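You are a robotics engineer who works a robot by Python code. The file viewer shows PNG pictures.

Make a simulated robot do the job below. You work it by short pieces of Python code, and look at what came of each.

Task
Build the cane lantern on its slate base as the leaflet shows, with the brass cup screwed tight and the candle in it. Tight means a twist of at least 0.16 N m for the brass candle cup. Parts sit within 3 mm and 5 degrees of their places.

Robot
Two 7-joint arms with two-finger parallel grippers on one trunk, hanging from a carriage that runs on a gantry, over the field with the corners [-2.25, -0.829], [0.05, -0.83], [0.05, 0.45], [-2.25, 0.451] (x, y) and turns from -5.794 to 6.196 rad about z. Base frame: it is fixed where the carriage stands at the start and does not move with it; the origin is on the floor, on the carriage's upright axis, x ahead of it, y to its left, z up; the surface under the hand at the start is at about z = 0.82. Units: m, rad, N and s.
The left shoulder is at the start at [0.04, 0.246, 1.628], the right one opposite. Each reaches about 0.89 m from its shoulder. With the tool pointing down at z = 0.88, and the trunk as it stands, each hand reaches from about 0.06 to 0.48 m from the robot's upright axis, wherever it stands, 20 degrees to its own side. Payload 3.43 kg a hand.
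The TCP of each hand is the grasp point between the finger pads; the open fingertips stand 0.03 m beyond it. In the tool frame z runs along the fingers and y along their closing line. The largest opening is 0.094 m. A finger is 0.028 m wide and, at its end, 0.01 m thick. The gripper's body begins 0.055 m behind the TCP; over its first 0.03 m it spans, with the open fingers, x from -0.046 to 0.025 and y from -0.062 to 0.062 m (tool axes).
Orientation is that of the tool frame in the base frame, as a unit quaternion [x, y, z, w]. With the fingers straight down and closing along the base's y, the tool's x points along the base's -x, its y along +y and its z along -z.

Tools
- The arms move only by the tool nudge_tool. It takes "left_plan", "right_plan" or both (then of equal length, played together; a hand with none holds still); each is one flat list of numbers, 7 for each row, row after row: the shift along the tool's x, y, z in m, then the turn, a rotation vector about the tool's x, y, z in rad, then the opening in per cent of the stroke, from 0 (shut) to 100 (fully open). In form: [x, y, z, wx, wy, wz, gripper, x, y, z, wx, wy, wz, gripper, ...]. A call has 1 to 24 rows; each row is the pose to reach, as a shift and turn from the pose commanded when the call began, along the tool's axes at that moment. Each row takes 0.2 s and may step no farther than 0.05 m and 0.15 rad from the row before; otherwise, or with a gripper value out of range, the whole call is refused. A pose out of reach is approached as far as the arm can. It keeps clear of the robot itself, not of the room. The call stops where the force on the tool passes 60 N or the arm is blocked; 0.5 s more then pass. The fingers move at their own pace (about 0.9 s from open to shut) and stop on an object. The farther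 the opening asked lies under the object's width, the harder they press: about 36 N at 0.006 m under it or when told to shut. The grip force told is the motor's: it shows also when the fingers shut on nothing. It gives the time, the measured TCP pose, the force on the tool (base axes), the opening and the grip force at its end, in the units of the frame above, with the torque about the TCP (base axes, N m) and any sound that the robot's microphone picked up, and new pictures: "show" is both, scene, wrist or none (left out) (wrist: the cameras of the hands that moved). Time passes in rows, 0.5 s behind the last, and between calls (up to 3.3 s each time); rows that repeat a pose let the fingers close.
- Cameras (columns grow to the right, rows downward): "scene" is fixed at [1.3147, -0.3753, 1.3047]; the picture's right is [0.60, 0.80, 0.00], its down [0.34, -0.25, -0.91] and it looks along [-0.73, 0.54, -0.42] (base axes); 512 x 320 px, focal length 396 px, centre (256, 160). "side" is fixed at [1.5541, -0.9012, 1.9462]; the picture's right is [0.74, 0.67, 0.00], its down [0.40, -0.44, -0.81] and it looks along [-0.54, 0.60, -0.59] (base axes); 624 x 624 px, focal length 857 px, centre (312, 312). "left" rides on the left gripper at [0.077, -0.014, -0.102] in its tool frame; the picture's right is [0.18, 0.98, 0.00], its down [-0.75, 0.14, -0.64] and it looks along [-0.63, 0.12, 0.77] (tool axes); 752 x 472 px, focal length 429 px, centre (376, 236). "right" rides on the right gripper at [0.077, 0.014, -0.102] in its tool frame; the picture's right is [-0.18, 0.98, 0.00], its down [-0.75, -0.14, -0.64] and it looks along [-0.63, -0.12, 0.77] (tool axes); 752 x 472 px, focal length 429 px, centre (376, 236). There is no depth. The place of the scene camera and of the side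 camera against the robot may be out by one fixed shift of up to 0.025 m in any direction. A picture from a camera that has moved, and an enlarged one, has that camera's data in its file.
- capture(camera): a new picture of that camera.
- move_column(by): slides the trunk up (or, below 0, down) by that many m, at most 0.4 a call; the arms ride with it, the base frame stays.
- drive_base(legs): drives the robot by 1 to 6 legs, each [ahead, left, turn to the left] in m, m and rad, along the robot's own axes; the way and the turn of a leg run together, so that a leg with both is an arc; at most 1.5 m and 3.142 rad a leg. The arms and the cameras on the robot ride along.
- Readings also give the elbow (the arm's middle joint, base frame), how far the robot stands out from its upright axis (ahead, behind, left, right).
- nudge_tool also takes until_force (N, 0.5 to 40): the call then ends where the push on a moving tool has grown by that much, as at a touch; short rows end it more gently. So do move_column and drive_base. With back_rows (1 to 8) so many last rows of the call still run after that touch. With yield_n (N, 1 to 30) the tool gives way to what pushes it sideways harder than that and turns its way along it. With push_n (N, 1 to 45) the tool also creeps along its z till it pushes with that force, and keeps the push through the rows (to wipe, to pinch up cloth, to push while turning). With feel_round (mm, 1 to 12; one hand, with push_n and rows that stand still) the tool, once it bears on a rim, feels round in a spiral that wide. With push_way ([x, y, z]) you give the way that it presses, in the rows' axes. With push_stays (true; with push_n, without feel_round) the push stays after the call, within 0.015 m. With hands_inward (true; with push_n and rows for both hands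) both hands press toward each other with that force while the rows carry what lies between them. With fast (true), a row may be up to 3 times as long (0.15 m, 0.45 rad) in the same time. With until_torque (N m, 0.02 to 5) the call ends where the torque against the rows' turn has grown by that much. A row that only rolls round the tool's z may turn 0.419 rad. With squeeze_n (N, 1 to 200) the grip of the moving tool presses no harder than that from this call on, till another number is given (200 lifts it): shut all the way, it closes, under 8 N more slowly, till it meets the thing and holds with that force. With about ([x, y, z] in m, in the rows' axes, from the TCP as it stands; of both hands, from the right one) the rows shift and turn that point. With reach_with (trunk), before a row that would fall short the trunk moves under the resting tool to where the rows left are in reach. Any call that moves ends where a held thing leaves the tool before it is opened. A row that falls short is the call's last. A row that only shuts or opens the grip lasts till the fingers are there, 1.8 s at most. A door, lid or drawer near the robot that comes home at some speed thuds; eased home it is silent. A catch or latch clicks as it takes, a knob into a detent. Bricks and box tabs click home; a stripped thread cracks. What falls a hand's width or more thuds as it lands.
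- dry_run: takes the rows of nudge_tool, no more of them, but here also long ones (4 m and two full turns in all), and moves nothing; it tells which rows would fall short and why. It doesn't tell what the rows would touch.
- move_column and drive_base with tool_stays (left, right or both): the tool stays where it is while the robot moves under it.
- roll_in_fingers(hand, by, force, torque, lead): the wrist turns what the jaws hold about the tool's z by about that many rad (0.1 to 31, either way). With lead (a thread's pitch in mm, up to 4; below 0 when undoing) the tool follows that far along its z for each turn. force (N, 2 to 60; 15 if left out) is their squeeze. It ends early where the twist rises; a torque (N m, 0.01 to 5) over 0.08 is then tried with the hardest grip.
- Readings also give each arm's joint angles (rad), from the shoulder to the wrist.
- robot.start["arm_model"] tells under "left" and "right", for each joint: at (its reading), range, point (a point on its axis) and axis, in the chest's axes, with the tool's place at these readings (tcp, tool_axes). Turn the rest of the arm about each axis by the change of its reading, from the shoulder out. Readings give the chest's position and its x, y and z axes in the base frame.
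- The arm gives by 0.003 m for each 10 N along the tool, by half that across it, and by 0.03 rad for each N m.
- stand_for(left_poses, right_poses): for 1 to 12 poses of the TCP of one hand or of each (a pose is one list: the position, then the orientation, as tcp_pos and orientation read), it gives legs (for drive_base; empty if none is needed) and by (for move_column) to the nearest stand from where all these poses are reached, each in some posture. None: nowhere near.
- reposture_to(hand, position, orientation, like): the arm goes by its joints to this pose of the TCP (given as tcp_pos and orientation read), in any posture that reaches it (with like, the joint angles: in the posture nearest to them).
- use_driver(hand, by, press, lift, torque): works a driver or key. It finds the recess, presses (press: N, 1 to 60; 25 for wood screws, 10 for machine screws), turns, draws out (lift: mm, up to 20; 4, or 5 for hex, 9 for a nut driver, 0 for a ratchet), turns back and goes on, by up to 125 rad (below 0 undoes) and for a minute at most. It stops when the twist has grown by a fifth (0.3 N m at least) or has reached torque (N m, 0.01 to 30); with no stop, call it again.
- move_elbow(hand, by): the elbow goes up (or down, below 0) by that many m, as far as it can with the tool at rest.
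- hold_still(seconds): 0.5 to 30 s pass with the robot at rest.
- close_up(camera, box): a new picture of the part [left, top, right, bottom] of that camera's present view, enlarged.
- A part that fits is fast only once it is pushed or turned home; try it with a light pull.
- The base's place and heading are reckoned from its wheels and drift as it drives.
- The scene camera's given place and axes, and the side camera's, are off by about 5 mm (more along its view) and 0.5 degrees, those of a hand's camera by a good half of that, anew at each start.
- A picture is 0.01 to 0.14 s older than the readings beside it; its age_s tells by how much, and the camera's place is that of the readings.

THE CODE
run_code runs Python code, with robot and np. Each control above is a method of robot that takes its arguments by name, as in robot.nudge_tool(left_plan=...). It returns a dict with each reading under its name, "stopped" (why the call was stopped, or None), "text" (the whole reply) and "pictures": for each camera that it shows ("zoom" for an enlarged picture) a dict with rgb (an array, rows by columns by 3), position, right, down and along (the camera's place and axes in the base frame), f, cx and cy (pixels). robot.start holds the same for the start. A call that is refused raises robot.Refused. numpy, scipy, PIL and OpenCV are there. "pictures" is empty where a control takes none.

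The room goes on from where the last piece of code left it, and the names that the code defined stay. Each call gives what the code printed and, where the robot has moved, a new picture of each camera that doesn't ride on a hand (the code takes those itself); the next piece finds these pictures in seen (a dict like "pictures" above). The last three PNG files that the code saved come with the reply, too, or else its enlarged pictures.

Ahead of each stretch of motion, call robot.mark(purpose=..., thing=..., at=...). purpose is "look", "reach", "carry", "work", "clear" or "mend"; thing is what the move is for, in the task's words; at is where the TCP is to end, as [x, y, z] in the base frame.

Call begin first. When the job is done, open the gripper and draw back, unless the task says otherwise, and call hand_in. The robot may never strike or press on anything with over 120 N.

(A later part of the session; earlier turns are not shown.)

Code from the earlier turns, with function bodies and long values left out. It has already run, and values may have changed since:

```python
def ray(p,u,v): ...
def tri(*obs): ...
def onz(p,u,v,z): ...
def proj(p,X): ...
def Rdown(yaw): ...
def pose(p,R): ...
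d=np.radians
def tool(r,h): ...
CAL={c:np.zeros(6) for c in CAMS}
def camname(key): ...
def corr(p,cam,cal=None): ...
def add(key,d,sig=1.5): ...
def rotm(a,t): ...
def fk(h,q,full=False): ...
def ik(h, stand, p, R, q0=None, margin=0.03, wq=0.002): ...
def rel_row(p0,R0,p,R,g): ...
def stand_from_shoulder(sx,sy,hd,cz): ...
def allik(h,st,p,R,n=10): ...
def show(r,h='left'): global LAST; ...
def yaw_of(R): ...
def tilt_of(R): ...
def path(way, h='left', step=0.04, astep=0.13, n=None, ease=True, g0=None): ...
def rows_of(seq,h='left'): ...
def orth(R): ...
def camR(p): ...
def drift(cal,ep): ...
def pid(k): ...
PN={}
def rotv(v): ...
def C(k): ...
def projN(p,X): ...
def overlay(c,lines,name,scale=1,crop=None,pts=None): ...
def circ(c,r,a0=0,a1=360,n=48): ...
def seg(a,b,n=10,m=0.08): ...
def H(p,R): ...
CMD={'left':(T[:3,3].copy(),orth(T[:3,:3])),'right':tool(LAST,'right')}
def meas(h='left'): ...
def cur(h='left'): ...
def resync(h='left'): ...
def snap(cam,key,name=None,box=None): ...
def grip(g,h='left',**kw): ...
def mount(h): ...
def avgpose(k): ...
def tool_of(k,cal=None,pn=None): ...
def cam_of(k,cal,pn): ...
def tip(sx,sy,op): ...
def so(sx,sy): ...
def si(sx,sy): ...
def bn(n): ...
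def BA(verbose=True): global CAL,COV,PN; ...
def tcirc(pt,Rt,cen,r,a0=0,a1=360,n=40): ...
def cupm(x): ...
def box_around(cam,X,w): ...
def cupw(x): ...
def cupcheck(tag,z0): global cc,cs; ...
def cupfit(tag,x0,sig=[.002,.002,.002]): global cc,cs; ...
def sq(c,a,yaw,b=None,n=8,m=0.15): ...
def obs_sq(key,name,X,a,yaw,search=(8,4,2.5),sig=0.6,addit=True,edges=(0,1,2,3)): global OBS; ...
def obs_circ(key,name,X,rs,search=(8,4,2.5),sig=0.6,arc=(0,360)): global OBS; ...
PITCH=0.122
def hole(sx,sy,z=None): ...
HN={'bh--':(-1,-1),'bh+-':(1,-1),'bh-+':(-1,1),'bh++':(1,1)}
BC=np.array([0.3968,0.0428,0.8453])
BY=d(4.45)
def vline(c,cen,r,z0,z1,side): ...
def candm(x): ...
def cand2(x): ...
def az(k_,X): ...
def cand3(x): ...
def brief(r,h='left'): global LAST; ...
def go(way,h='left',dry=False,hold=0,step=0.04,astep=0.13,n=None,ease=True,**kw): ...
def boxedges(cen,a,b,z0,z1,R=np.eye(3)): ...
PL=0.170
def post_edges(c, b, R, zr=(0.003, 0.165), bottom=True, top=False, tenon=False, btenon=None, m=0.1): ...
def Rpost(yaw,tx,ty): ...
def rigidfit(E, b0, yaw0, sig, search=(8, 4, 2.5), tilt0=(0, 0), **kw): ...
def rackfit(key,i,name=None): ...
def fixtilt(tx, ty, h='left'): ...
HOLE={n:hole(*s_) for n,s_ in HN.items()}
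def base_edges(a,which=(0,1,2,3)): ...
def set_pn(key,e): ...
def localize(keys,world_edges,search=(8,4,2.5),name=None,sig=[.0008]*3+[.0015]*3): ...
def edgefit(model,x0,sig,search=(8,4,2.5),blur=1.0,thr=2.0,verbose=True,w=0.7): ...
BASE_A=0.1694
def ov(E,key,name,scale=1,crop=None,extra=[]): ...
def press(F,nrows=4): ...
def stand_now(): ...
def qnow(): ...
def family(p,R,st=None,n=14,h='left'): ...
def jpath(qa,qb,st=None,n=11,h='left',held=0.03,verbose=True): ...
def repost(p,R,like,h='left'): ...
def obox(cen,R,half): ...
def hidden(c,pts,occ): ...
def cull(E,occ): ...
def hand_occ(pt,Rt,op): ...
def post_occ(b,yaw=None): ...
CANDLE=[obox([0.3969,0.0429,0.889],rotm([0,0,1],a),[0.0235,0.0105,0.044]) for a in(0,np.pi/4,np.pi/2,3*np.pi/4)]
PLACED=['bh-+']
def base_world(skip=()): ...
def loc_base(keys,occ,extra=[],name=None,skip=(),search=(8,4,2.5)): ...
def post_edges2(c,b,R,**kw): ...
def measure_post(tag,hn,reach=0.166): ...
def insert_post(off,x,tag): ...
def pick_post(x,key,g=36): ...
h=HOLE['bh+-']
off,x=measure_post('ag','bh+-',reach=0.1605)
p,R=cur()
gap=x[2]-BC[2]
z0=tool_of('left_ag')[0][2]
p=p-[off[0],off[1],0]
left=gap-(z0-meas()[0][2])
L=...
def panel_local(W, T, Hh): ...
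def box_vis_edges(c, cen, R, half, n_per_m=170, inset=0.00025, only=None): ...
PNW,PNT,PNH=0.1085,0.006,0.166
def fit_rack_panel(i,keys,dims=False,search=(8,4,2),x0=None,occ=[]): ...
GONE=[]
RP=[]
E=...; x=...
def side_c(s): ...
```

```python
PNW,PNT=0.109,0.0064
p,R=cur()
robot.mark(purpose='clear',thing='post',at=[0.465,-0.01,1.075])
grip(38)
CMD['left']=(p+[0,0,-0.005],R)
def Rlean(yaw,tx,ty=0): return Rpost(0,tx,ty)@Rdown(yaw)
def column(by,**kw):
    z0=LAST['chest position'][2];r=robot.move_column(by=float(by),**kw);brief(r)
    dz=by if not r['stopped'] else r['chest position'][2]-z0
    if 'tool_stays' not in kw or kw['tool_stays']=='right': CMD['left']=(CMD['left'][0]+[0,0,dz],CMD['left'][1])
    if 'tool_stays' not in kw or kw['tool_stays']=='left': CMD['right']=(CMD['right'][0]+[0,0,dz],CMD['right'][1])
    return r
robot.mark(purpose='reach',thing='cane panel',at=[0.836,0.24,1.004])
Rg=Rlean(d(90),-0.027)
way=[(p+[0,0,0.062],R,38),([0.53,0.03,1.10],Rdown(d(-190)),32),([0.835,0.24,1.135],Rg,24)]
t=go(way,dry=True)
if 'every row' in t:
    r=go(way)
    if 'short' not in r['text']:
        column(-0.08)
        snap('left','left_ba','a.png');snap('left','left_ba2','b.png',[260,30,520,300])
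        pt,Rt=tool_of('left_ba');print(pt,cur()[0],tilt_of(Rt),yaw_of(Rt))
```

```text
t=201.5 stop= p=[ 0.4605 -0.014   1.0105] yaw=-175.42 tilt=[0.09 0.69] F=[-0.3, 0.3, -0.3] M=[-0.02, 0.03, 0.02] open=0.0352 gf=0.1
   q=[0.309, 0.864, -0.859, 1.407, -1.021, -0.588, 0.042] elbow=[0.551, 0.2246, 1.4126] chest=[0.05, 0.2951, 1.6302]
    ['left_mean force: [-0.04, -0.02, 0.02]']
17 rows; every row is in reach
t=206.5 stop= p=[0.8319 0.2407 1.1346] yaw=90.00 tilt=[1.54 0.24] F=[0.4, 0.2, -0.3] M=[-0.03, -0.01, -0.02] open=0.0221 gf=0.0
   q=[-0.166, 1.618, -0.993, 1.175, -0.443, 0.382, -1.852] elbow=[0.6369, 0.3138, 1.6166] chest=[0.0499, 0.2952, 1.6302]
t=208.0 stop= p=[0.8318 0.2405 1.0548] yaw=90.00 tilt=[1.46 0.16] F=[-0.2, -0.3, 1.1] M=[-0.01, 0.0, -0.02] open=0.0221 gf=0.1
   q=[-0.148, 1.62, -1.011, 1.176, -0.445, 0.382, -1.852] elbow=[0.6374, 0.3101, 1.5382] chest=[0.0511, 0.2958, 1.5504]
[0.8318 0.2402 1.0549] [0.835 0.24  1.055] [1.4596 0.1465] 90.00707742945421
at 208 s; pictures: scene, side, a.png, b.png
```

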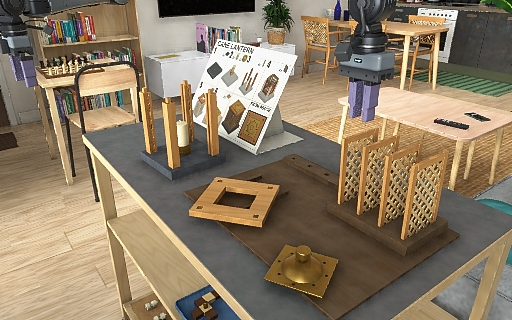

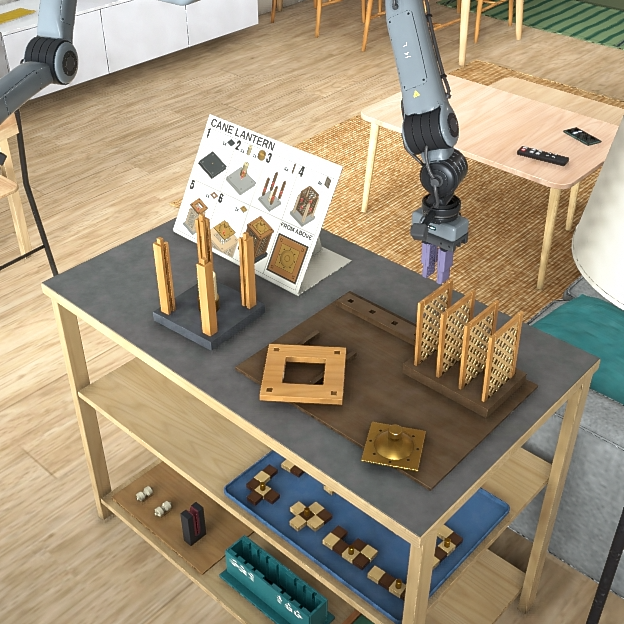

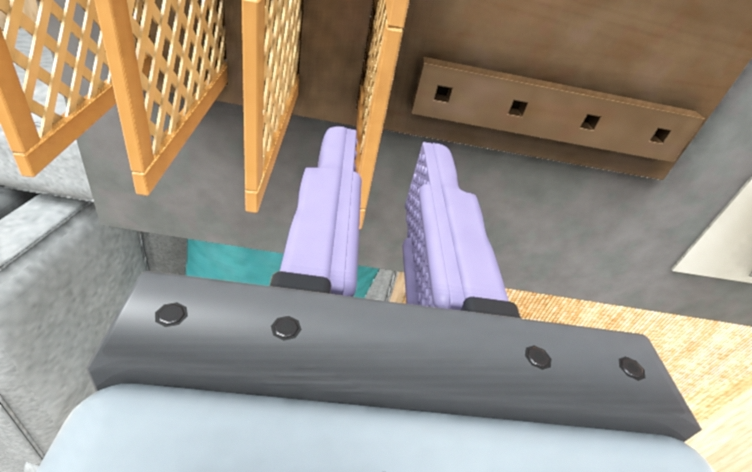

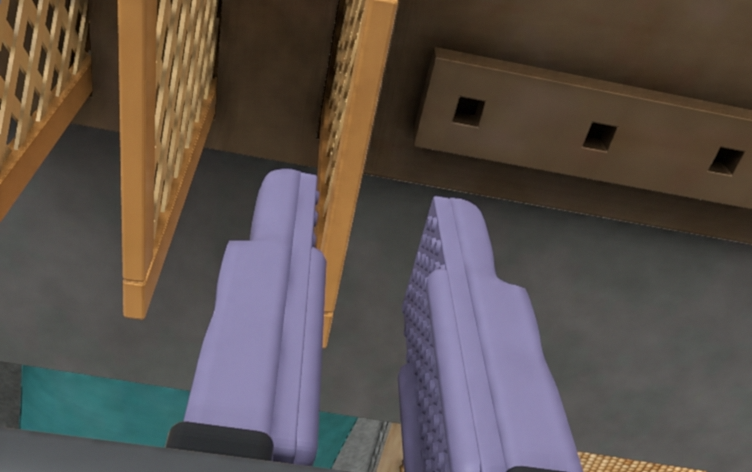

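```python
snap('left','left_ba3',None,[0,0,420,264])
occ=hand_occ(pt,Rt,0.0221)
for i in range(4):
    x,E=fit_rack_panel(i,['side_pn1','side_pn2','scene_panels','left_ba3'],occ=occ,x0=RP[i]);RP[i]=x
    if i==0: ov(E,'left_ba3','a.png')
def posts_fit(tag,skip_occ=[],zr=(0.004,0.165),extra_keys=[]):
    snap('side','side_'+tag,None,box_around('side',BC+[0,0,0.115],135));snap('scene','scene_'+tag,None,box_around('scene',BC+[0,0,0.1],150))
    snap('side','side_'+tag+'t',None,box_around('side',BC+[0,0,0.165],110));snap('scene','scene_'+tag+'t',None,box_around('scene',BC+[0,0,0.165],90))
    out={};EE=[]
    for n in HN:
        b=HOLE[n]+[0,0,0.0005];occ=[post_occ(HOLE[m]) for m in HN if m!=n]+CANDLE+skip_occ;E=[]
        for k in['side_'+tag,'scene_'+tag,'side_'+tag+'t','scene_'+tag+'t']+extra_keys: E+=post_edges2(C(k),b,Rpost(BY,0,0),zr=zr,bottom=True,top=True,tenon=True)
        occ+=[obox(b+[0,0,0.175],rotm([0,0,1],BY),[0.0045,0.0045,0.0045])]
        x,E=rigidfit(cull(E,occ),b,BY,[3e-4,3e-4,.001,.03,.02,.02],search=(6,3,2),verbose=False);EE+=E
        top=x[:3]+Rpost(*x[3:])@[0,0,PL];out[n]=(top,x[3]);print(n,'top-hole',(top-HOLE[n])*1000,'yaw',np.degrees(x[3]).round(2))
    ov(EE,'side_'+tag+'t','b.png',1.5);ov(EE,'scene_'+tag+'t','c.png',2)
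    return out
TOPS=posts_fit('bb')
```

```text
fit [ 0.8364  0.2391  0.9948  0.0125 -0.0317  0.0019  0.0064  0.109 ] n 199 med 0.24 sd [0.11 0.24 0.19 1.81 2.15 3.04 0.   0.  ]
fit [ 0.8881  0.2398  0.9944  0.0111 -0.0329  0.0042  0.0064  0.109 ] n 274 med 0.24 sd [0.07 0.18 0.12 1.46 1.19 2.01 0.   0.  ]
fit [ 0.9401  0.2405  0.9945  0.0093 -0.0276 -0.0002  0.0064  0.109 ] n 333 med 0.25 sd [0.05 0.15 0.08 1.42 0.94 1.59 0.   0.  ]
fit [ 0.992   0.2409  0.9944  0.0106 -0.0273 -0.0006  0.0064  0.109 ] n 298 med 0.29 sd [0.06 0.13 0.1  1.12 1.13 1.83 0.   0.  ]
bh-- top-hole [  0.555   -0.0811 170.7621] yaw 5.9
bh+- top-hole [ -0.0031   0.1308 170.2659] yaw 5.55
bh-+ top-hole [  0.5419  -0.1235 170.5379] yaw 6.15
bh++ top-hole [  0.7237  -0.3194 170.653 ] yaw 4.94
at 208 s; pictures: a.png, b.png, c.png
```

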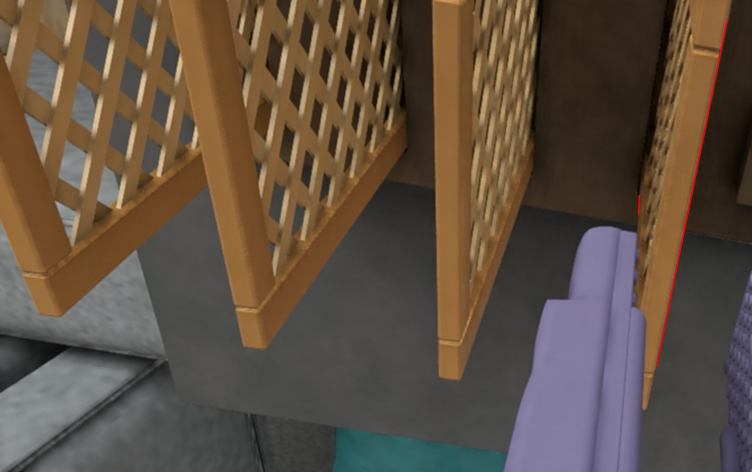

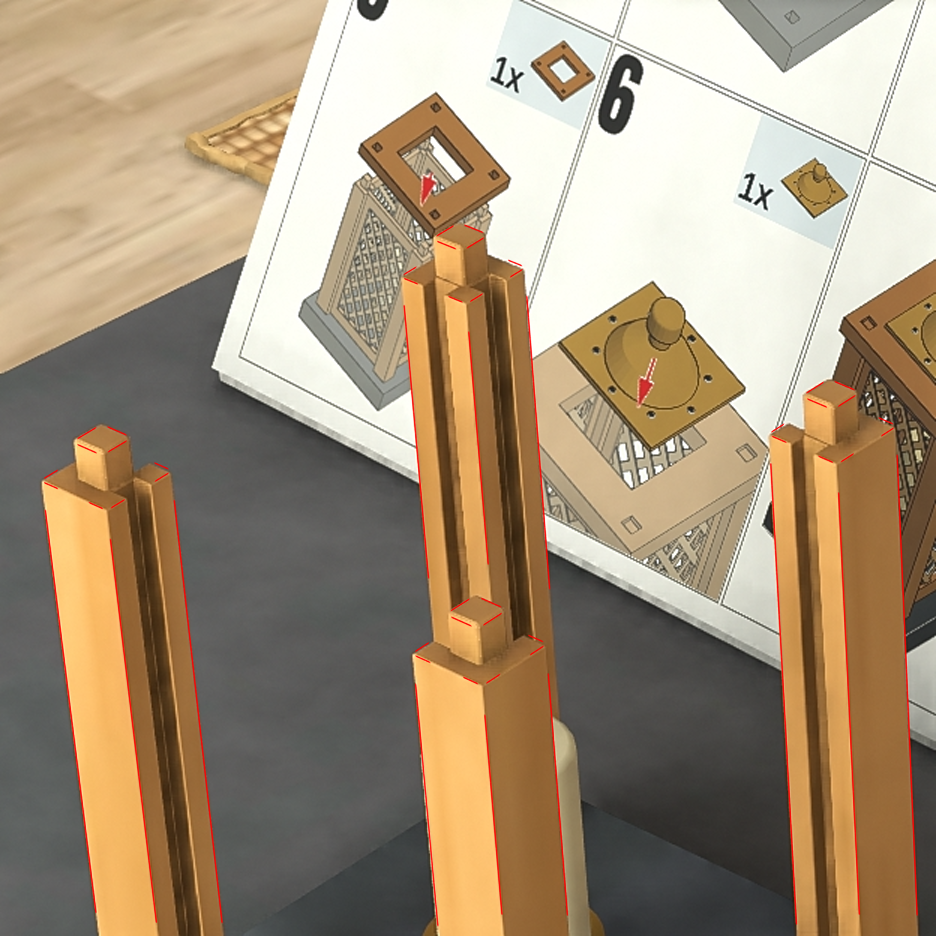

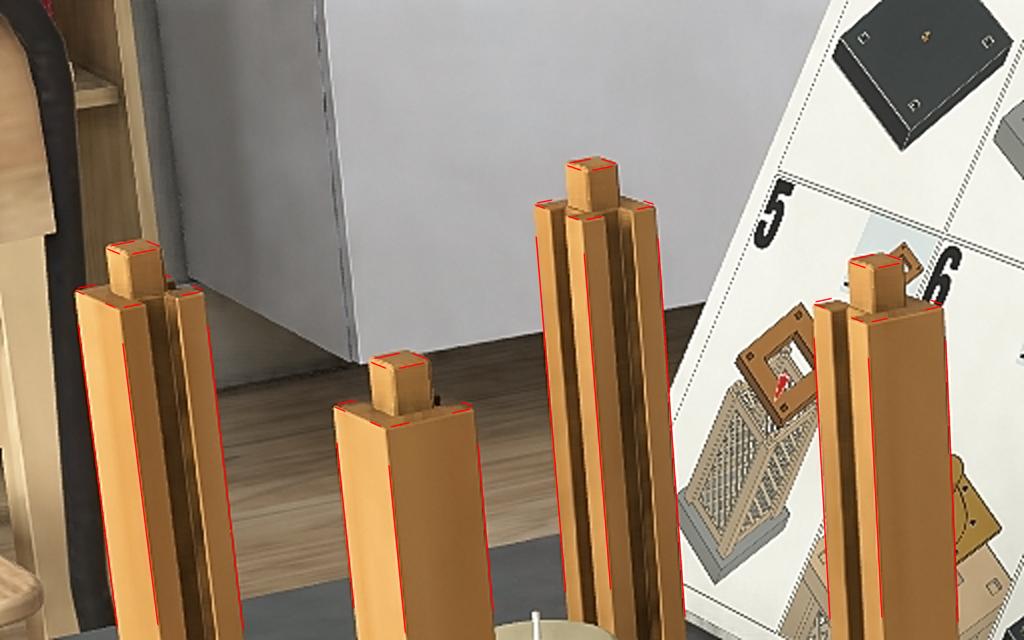

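```python
def to_panel(i,key,yaw):
    x=RP[i];pt,Rt=tool_of(key);p,R=cur()
    tg=np.array([x[0]-0.0003,x[1],x[2]+0.009]);Rg=Rlean(d(yaw)+0.010,-0.028)
    CMD['left']=(pt*0.8+p*0.2+[0,0,-0.0005],R)
    go([(tg+[-0.0006,0,0.027],Rg,21),(tg+[0,0,-0.001],Rg,20)],step=0.02)
    snap('left',key+'g','a.png',[290,90,480,300])
    pt,Rt=tool_of(key+'g');print('grasp error',(pt-tg)*1000,tilt_of(Rt));return tg,pt
tg,pt=to_panel(0,'left_ba',90)
```

```text
t=210.1 stop= p=[0.8348 0.2386 1.0063] yaw=90.49 tilt=[1.54 0.25] F=[-0.1, -0.5, 0.2] M=[0.01, 0.0, -0.04] open=0.0191 gf=0.1
   q=[-0.066, 1.429, -0.963, 0.958, -0.572, 0.358, -2.014] elbow=[0.6287, 0.3133, 1.4752] chest=[0.0511, 0.2959, 1.5504]
grasp error [-1.0847  0.6609  3.0222] [1.4327 0.2641]
at 210 s; pictures: scene, side, a.png
```

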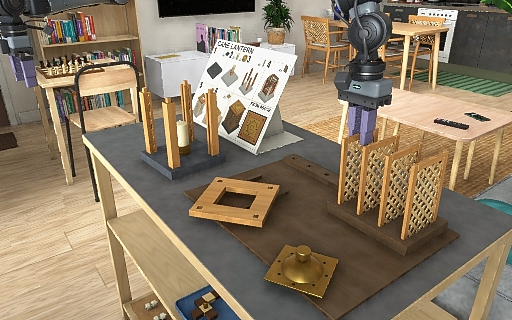

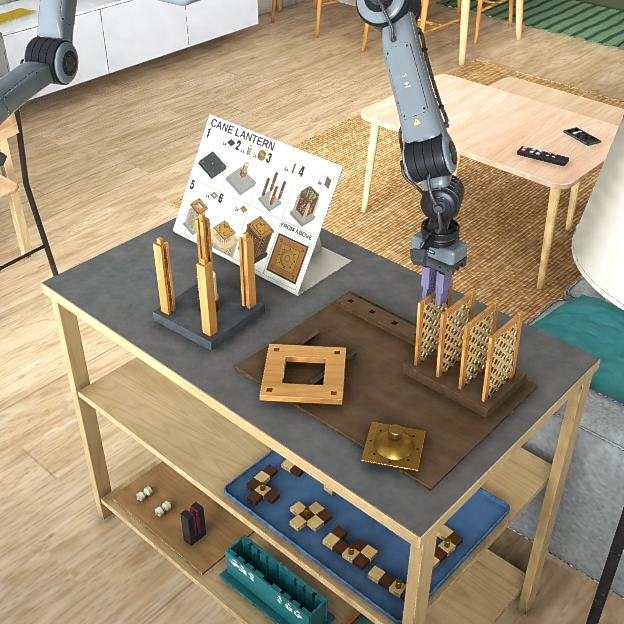

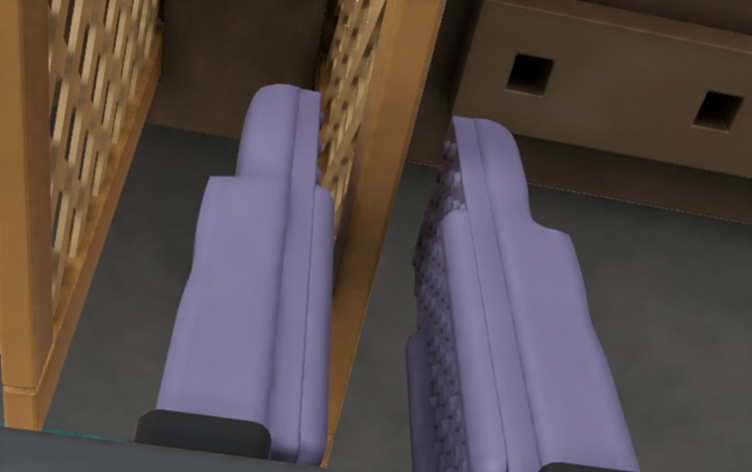

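```python
grip(0,squeeze_n=30)
robot.mark(purpose='carry',thing='cane panel',at=[0.336,0.038,1.024])
p,R=cur()
r=go([(p-0.034*R[:,2],R,0)],step=0.007,until_force=10)
GONE.append(0)
snap('side','side_bc','a.png',box_around('side',np.array([0.84,0.24,0.95]),130));snap('left','left_bc','b.png')
```

```text
t=211.2 stop= p=[0.835  0.2382 1.0064] yaw=90.49 tilt=[1.78 0.33] F=[0.8, 1.4, 0.2] M=[0.03, -0.13, -0.01] open=0.0047 gf=34.9
   q=[-0.068, 1.431, -0.963, 0.965, -0.571, 0.349, -2.011] elbow=[0.63, 0.3135, 1.478] chest=[0.0511, 0.2959, 1.5504]
    ['left_mean force: [0.53, -0.1, 0.19]']
t=213.1 stop= p=[0.8345 0.24   1.0384] yaw=90.49 tilt=[1.54 0.25] F=[0.3, 0.6, -0.6] M=[-0.02, 0.02, 0.01] open=0.0047 gf=34.6
   q=[-0.138, 1.553, -0.972, 1.101, -0.499, 0.375, -1.904] elbow=[0.6361, 0.3153, 1.5178] chest=[0.051, 0.2959, 1.5504]
at 213 s; pictures: scene, side, a.png, b.png
```

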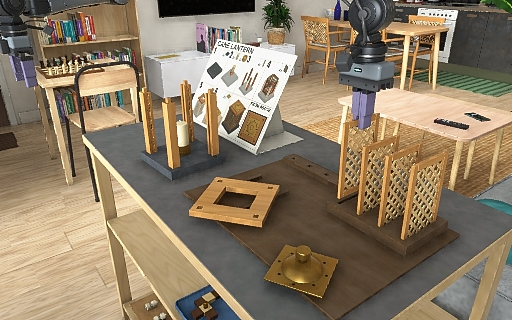

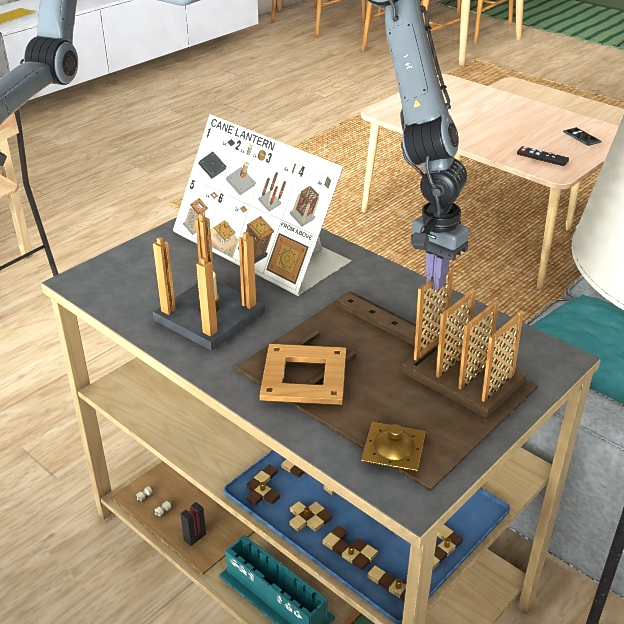

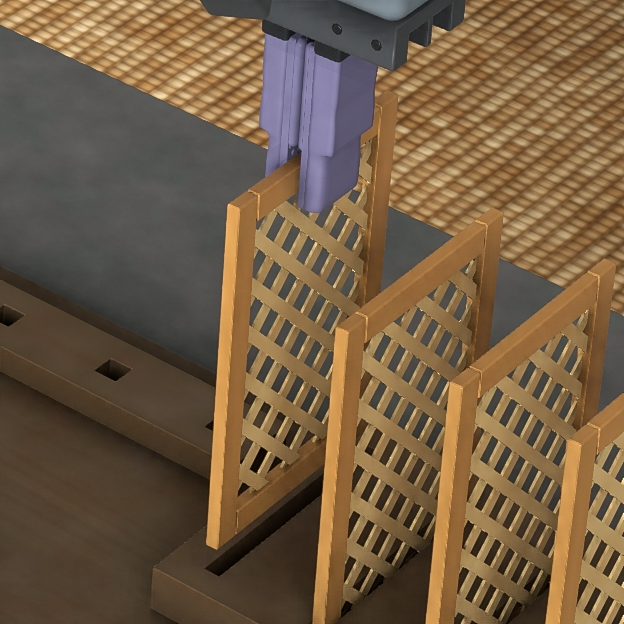

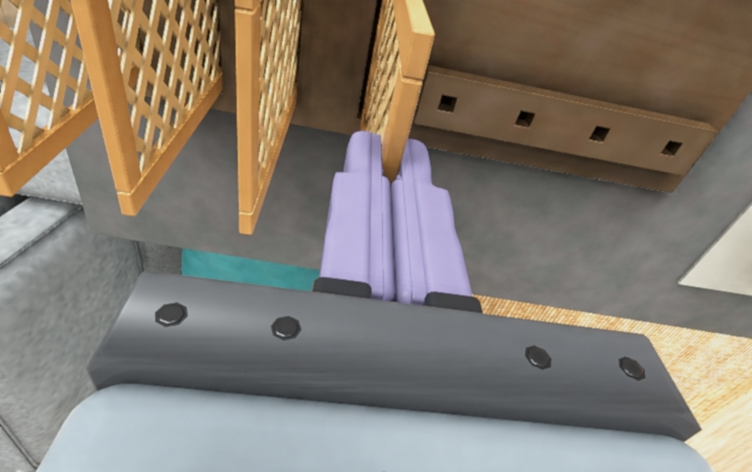

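```python
pt,Rt=tool_of('left_bc');c=C('side_bc')
top=pt+Rt@[0,0,0.012];R0=Rpost(0.010,-0.027,0)
Lc=[L-[0,0,0.084] for L in box_vis_edges(c,top-R0@[0,0,0.084],R0,[PNT/2,PNW/2,0.084])]
others=[obox(np.array([0.839+0.052*j,0.239,0.92]),R0,[0.004,0.055,0.075]) for j in(1,2,3)]+hand_occ(pt,Rt,0.005)
Lc=[(L-top)@R0 for _,L in cull([(c,top+L@R0.T) for L in Lc],others)]
xx=edgefit(lambda x:[(c,x[:3]+(L*[1,1,x[3]/0.168])@R0.T) for L in Lc],[*top,0.168],[.001,.001,.002,.005],search=(10,5,2))
PNH=xx[3]
column(0.078)
S_=side_c((-1,0));Rg=Rdown(BY+d(90))
way=[([0.76,0.21,1.17],Rdown(d(91)),0),([0.58,0.08,1.228],Rdown(d(92)),0),([0.44,0.03,1.235],Rdown(d(94)),0),([S_[0],S_[1],1.232],Rg,0)]
t=go(way,dry=True)
```

```text
fit [0.8337 0.2402 1.0266 0.1677] n 110 med 0.25 sd [0.52 0.78 0.68 0.4 ]
t=214.6 stop= p=[0.8334 0.2394 1.1149] yaw=90.49 tilt=[1.54 0.25] F=[-0.3, -0.4, -0.3] M=[-0.01, 0.04, 0.02] open=0.0047 gf=34.8
   q=[-0.112, 1.55, -0.998, 1.1, -0.499, 0.374, -1.906] elbow=[0.6395, 0.3177, 1.5941] chest=[0.0496, 0.2973, 1.6293]
17 rows; every row is in reach
at 215 s; pictures: scene, side
```

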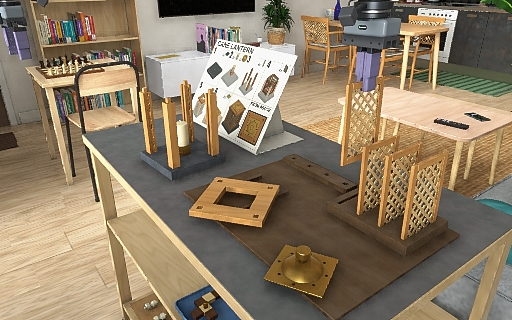

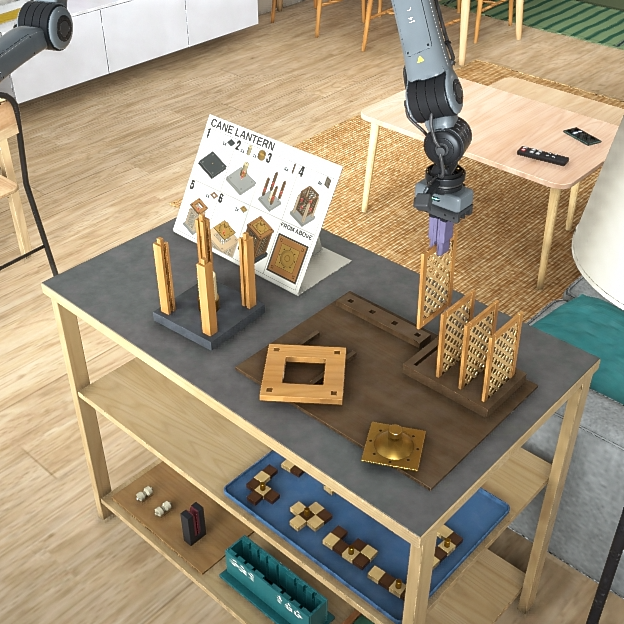

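```python
r=go(way,step=0.04)
snap('left','left_bd','a.png')
```

```text
t=218.7 stop= p=[0.334  0.0382 1.2327] yaw=94.62 tilt=[ 0. -0.] F=[0.5, 1.1, -0.7] M=[0.01, 0.0, 0.01] open=0.0047 gf=34.9
   q=[1.077, 1.04, -1.511, 2.313, -1.459, -0.431, -0.374] elbow=[0.5955, 0.146, 1.5352] chest=[0.0497, 0.2972, 1.6271]
at 219 s; pictures: scene, side, a.png
```

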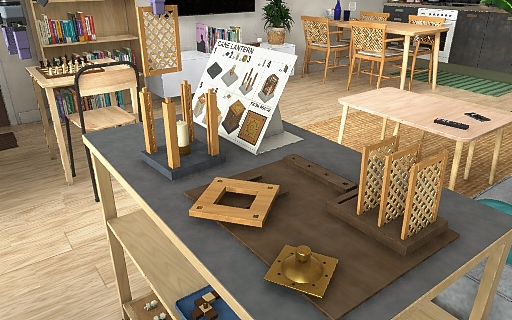

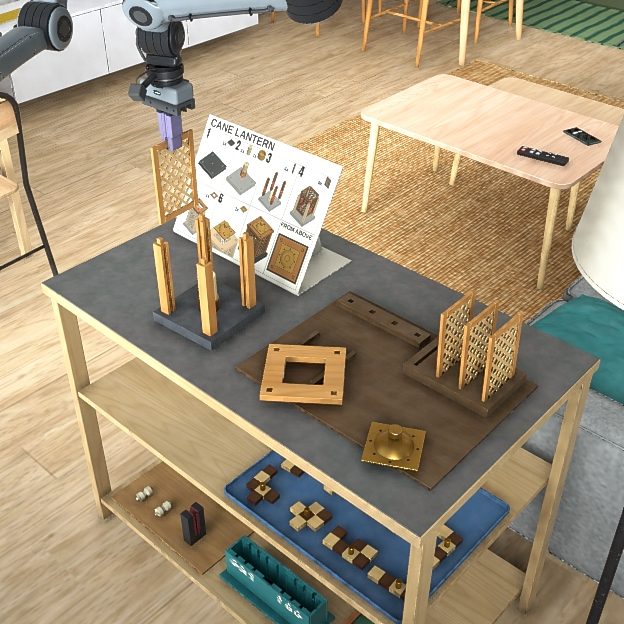

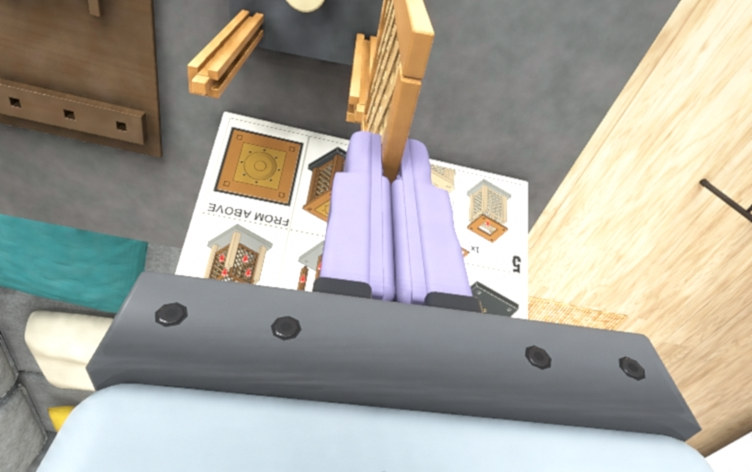

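```python
def post_pose(n):
    top,yw=TOPS[n];b=HOLE[n]+[0,0,0.0005];l=(top-b)/PL;return b,Rpost(BY,l[0],l[1])
PANELS=[]   # sides that hold a panel
def panel_occ(s):
    R=rotm([0,0,1],BY+(0 if s[0] else np.pi/2));return obox(side_c(s)+[0,0,0.084],R,[0.0035,0.052,0.085])
def loc_lantern(keys,occ,name=None,search=(10,5,2.5)):
    i=pid(keys[0]);PN[i]=np.zeros(6);E=[];st=[panel_occ(s) for s in PANELS]+CANDLE+occ
    for k in keys:
        c=C(k)
        for n in HN:
            b,R=post_pose(n)
            o=[post_occ(HOLE[m]) for m in HN if m!=n]+st+[obox(b+R@[0,0,0.175],R,[0.0046,0.0046,0.0046])]
            E+=[(k,L) for _,L in cull(post_edges2(c,b,R,zr=(0.05,0.166),bottom=False,top=True,tenon=True),o)]
        E+=[(k,L) for _,L in cull([(c,L) for L in base_edges(BASE_A)],[post_occ(HOLE[m]) for m in HN]+st)]
    def mdl(x):
        cs_={k:cam_of(k,CAL,{i:x}) for k in keys};return [(cs_[k],L) for k,L in E]
    PN[i]=edgefit(mdl,np.zeros(6),[.001]*3+[.0015]*3,search=search)
    return [L for k,L in E if k==keys[0]]
def measure_panel(tag,s,drop=0.012,views=True):
    k='left_'+tag;snap('left',k);snap('left',k+'2',None,[150,0,620,295]);snap('left',k+'3',None,[300,0,480,150])
    S=side_c(s);pt,Rt=tool_of(k);mid=np.array([S[0],S[1],pt[2]-0.125])
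    snap('side','side_'+tag,None,box_around('side',mid,115));snap('scene','scene_'+tag,None,box_around('scene',mid,150))
    snap('scene','scene_'+tag+'b',None,box_around('scene',np.array([S[0],S[1],max(pt[2]-0.17,1.02)]),85))
    yaw0=BY+(0 if s[0] else np.pi/2);R0=Rpost(yaw0,0,0)
    held=obox(pt+Rt@[0,0,drop+PNH/2],R0,[0.0045,0.056,0.085]);ho=hand_occ(pt,Rt,0.005)
    LE=loc_lantern([k+'2',k+'3'],ho+[held])
    pt,Rt=tool_of(k);print('tool',pt,tilt_of(Rt).round(2),yaw_of(Rt).round(2),'cmd',cur()[0])
    bot=pt+Rt@[0,0,drop+PNH];ln=-Rt[:2,2];R0=Rpost(yaw0,*ln);cen=bot+R0@[0,0,PNH/2]
    occ=hand_occ(pt,Rt,0.005)+[post_occ(HOLE[m]) for m in HN]+[panel_occ(q) for q in PANELS]+CANDLE;E=[]
    for kk in(k+'2',k+'3','side_'+tag,'scene_'+tag,'scene_'+tag+'b'):
        c=C(kk);E+=cull([(c,cen+L@R0.T) for L in box_vis_edges(c,cen,R0,[PNT/2,PNW/2,PNH/2])],occ)
    x,E=rigidfit(E,bot,yaw0,[.002,.002,.002,.01,.01,.01],search=(10,5,3,2),tilt0=tuple(ln))
    ns=[n for n,q in HN.items() if (s[0] and q[0]==s[0]) or (s[1] and q[1]==s[1])]
    a,b=TOPS[ns[0]][0],TOPS[ns[1]][0];G=(a+b)/2;dv=(b-a)[:2];gy=np.arctan2(dv[1],dv[0])-np.pi/2;gy=yaw0+((gy-yaw0+np.pi/2)%np.pi-np.pi/2)
    Rg=rotm([0,0,1],gy);off=x[:3]-G
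    print('bottom - groove mid: world',off*1000,'(across, along)',(off@Rg)[:2]*1000,'yaw err',np.degrees(x[3]-gy).round(2),'lean',np.degrees(x[4:]).round(2),'reach',(pt[2]-x[2]).round(4))
    if views:
        ov(E,k+'2','a.png',2,[200,0,560,300],LE);ov(E,'side_'+tag,'b.png',1.5);ov(E,'scene_'+tag+'b','c.png',2)
    return dict(x=x,G=G,gy=gy,off=off,pt=pt,Rt=Rt)
M=measure_panel('be',(-1,0))
```

```text
fit [ 0.0003 -0.0017  0.0015  0.0001  0.0003 -0.0004] n 230 med 0.29 sd [0.28 0.31 0.37 0.77 1.   1.17]
tool [0.3345 0.0366 1.2334] [-0.05 -0.05] 94.59 cmd [0.336  0.0381 1.232 ]
fit [0.3338 0.0379 1.0539 0.0889 0.0022 0.0051] n 330 med 0.24 sd [0.09 0.11 0.1  1.39 0.73 1.02]
bottom - groove mid: world [-2.7659 -0.0814 37.9268] (across, along) [-2.7639  0.1338] yaw err 0.63 lean [0.13 0.29] reach 0.1795
at 219 s; pictures: a.png, b.png, c.png
```

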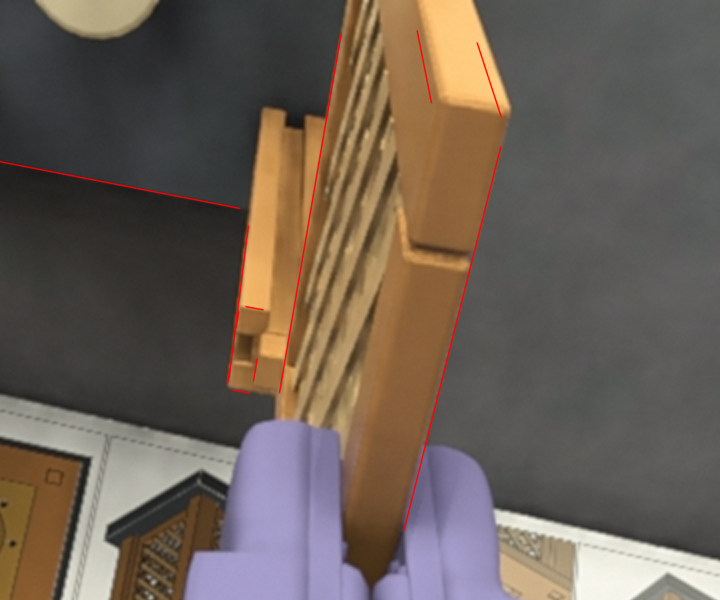

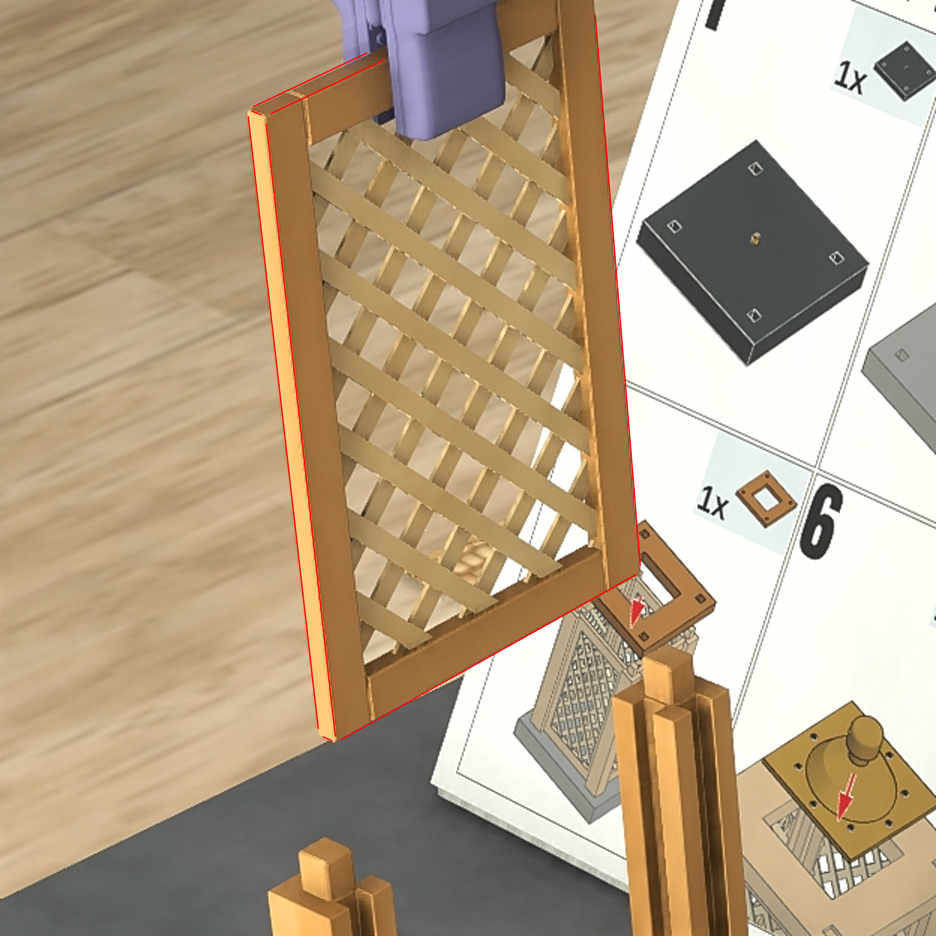

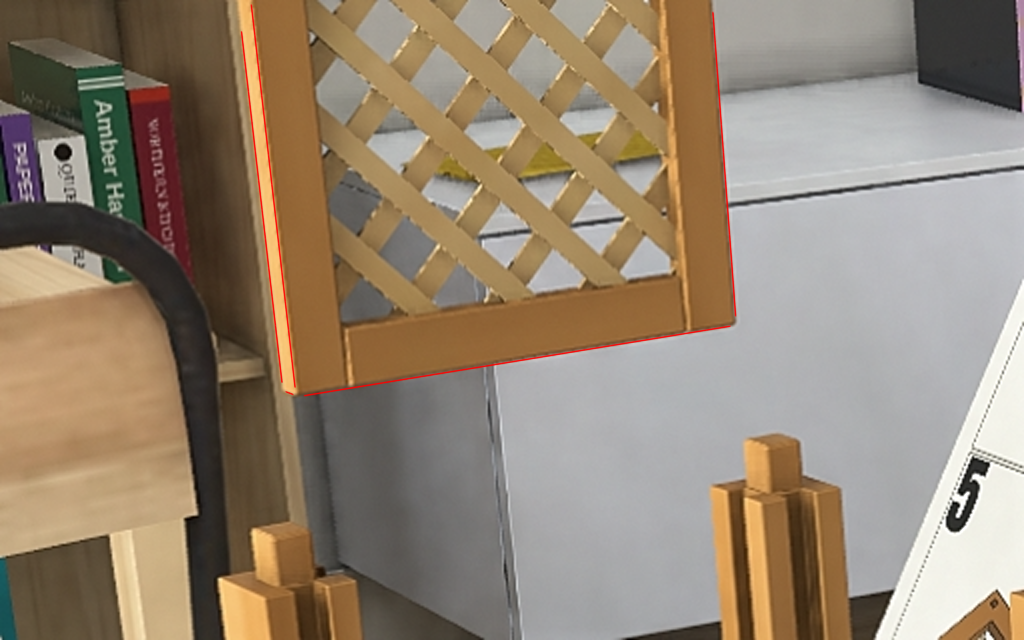

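```python
def align(M,h_above,gain=1.0,n=4):
    x=M['x'];p,R=cur();bot=x[:3];pt=M['pt']
    rot=Rpost(0,-x[4]*gain,-x[5]*gain)@rotm([0,0,1],(M['gy']-x[3])*gain)
    tb=bot+(M['G']-bot)*[gain,gain,0];tb[2]=M['G'][2]+h_above
    pn=p+(tb+rot@(pt-bot)-pt)
    mid=pn.copy();mid[2]=(p[2]+pn[2])/2
    return go([(mid,rot@R,0),(pn,rot@R,0)],n=n,ease=False)
align(M,0.015)
M=measure_panel('bf',(-1,0))
```

```text
t=220.0 stop= p=[0.3373 0.0383 1.209 ] yaw=93.97 tilt=[0.23 0.25] F=[0.1, 0.0, 0.3] M=[-0.02, -0.03, 0.03] open=0.0047 gf=34.9
   q=[1.134, 1.028, -1.663, 2.251, -1.342, -0.464, -0.442] elbow=[0.5943, 0.1428, 1.5418] chest=[0.0508, 0.2957, 1.6306]
fit [ 0.0005 -0.0019  0.0014  0.0012  0.0001 -0.0001] n 202 med 0.3 sd [0.31 0.29 0.39 0.75 1.09 1.17]
tool [0.3374 0.0363 1.2106] [0.22 0.35] 94.02 cmd [0.3383 0.0372 1.2091]
fit [ 0.3376  0.0389  1.031   0.0794 -0.0031 -0.0019] n 334 med 0.25 sd [0.11 0.12 0.1  1.48 0.82 1.12]
bottom - groove mid: world [ 1.0393  0.9411 15.0962] (across, along) [1.1093 0.8575] yaw err 0.09 lean [-0.18 -0.11] reach 0.1795
at 220 s; pictures: scene, side, a.png, b.png, c.png
```

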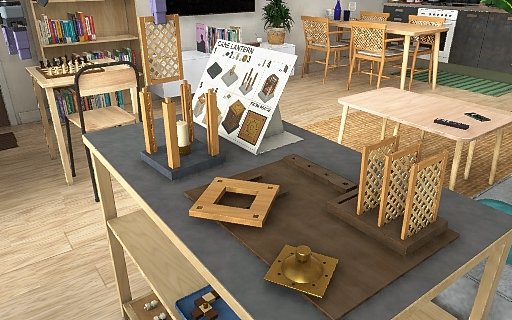

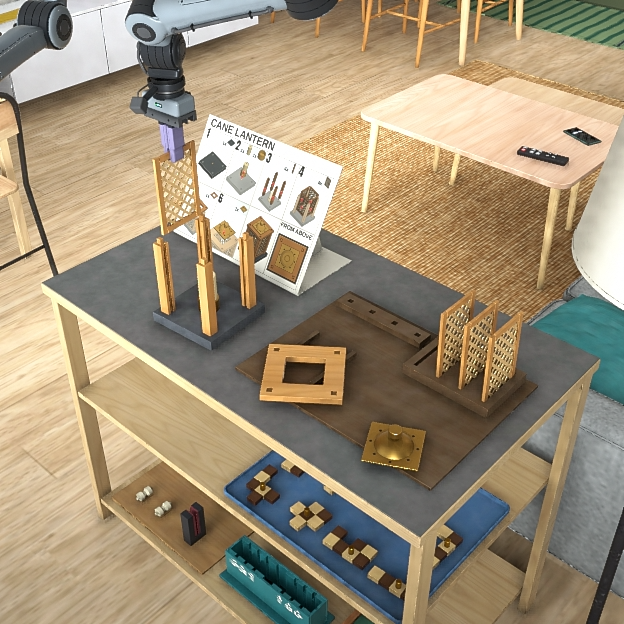

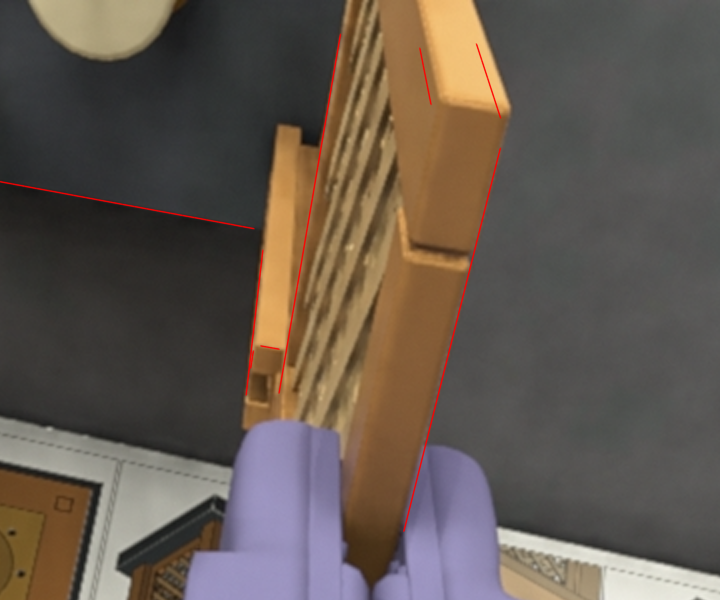

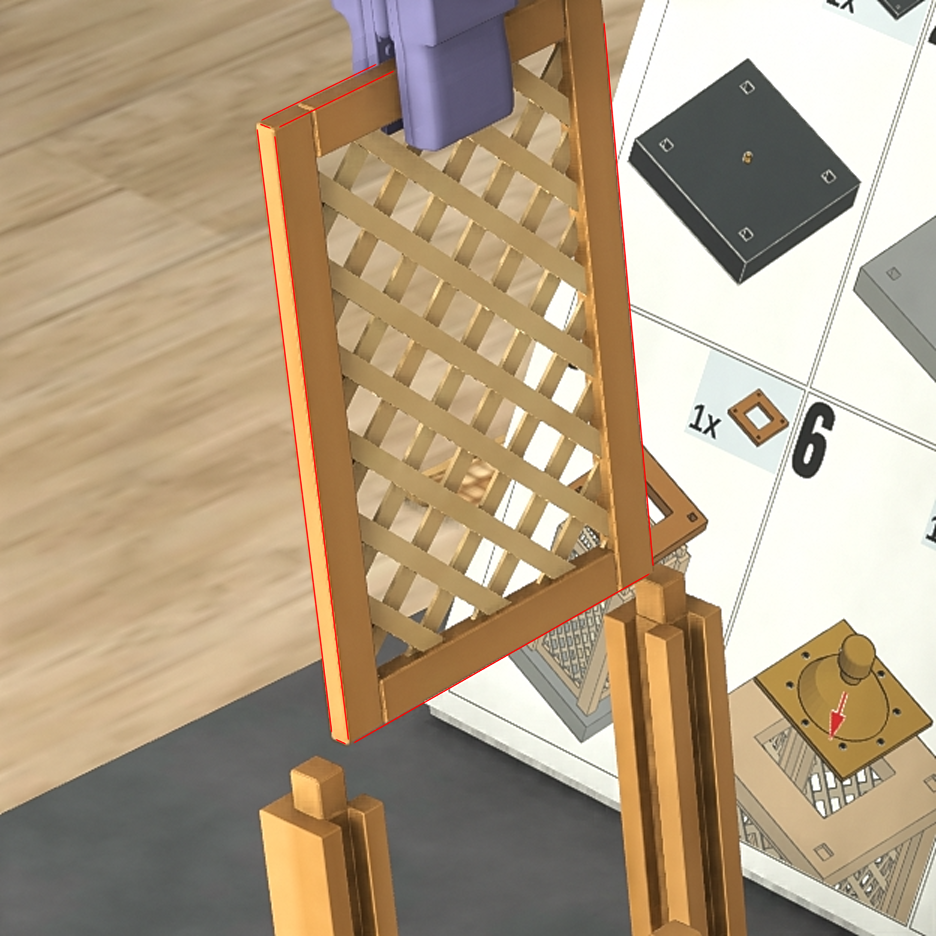

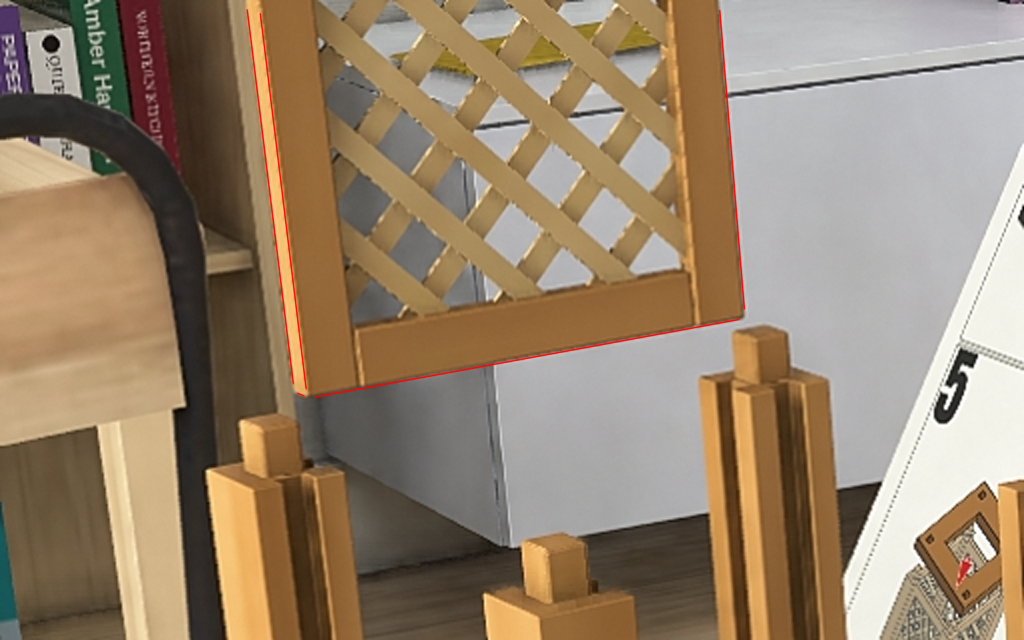

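```python
def shift(M,dz,gain=0.9):
    p,R=cur();pn=p-M['off']*[gain,gain,0]
    return go([(pn+[0,0,-dz*0.4],R,0),(pn+[0,0,-dz],R,0)],n=3,ease=False,until_force=3)
shift(M,0.009)
M=measure_panel('bg',(-1,0))
```

```text
t=220.9 stop= p=[0.3373 0.0359 1.202 ] yaw=94.14 tilt=[0.31 0.34] F=[0.5, -0.8, -0.5] M=[0.01, 0.0, 0.03] open=0.0047 gf=34.6
   q=[1.192, 1.016, -1.754, 2.238, -1.288, -0.463, -0.449] elbow=[0.5915, 0.1316, 1.5499] chest=[0.0506, 0.297, 1.6277]
fit [ 0.0002 -0.0016  0.0003  0.0012  0.      0.    ] n 196 med 0.26 sd [0.31 0.3  0.36 0.76 1.12 1.16]
tool [0.3369 0.0352 1.2021] [0.27 0.37] 94.07 cmd [0.3374 0.0364 1.2001]
fit [ 0.3371  0.038   1.022   0.0807 -0.0037 -0.0022] n 311 med 0.25 sd [0.12 0.12 0.11 1.51 0.8  1.16]
bottom - groove mid: world [0.5836 0.056  6.0953] (across, along) [0.5862 0.0105] yaw err 0.17 lean [-0.21 -0.13] reach 0.18
at 221 s; pictures: scene, side, a.png, b.png, c.png
```

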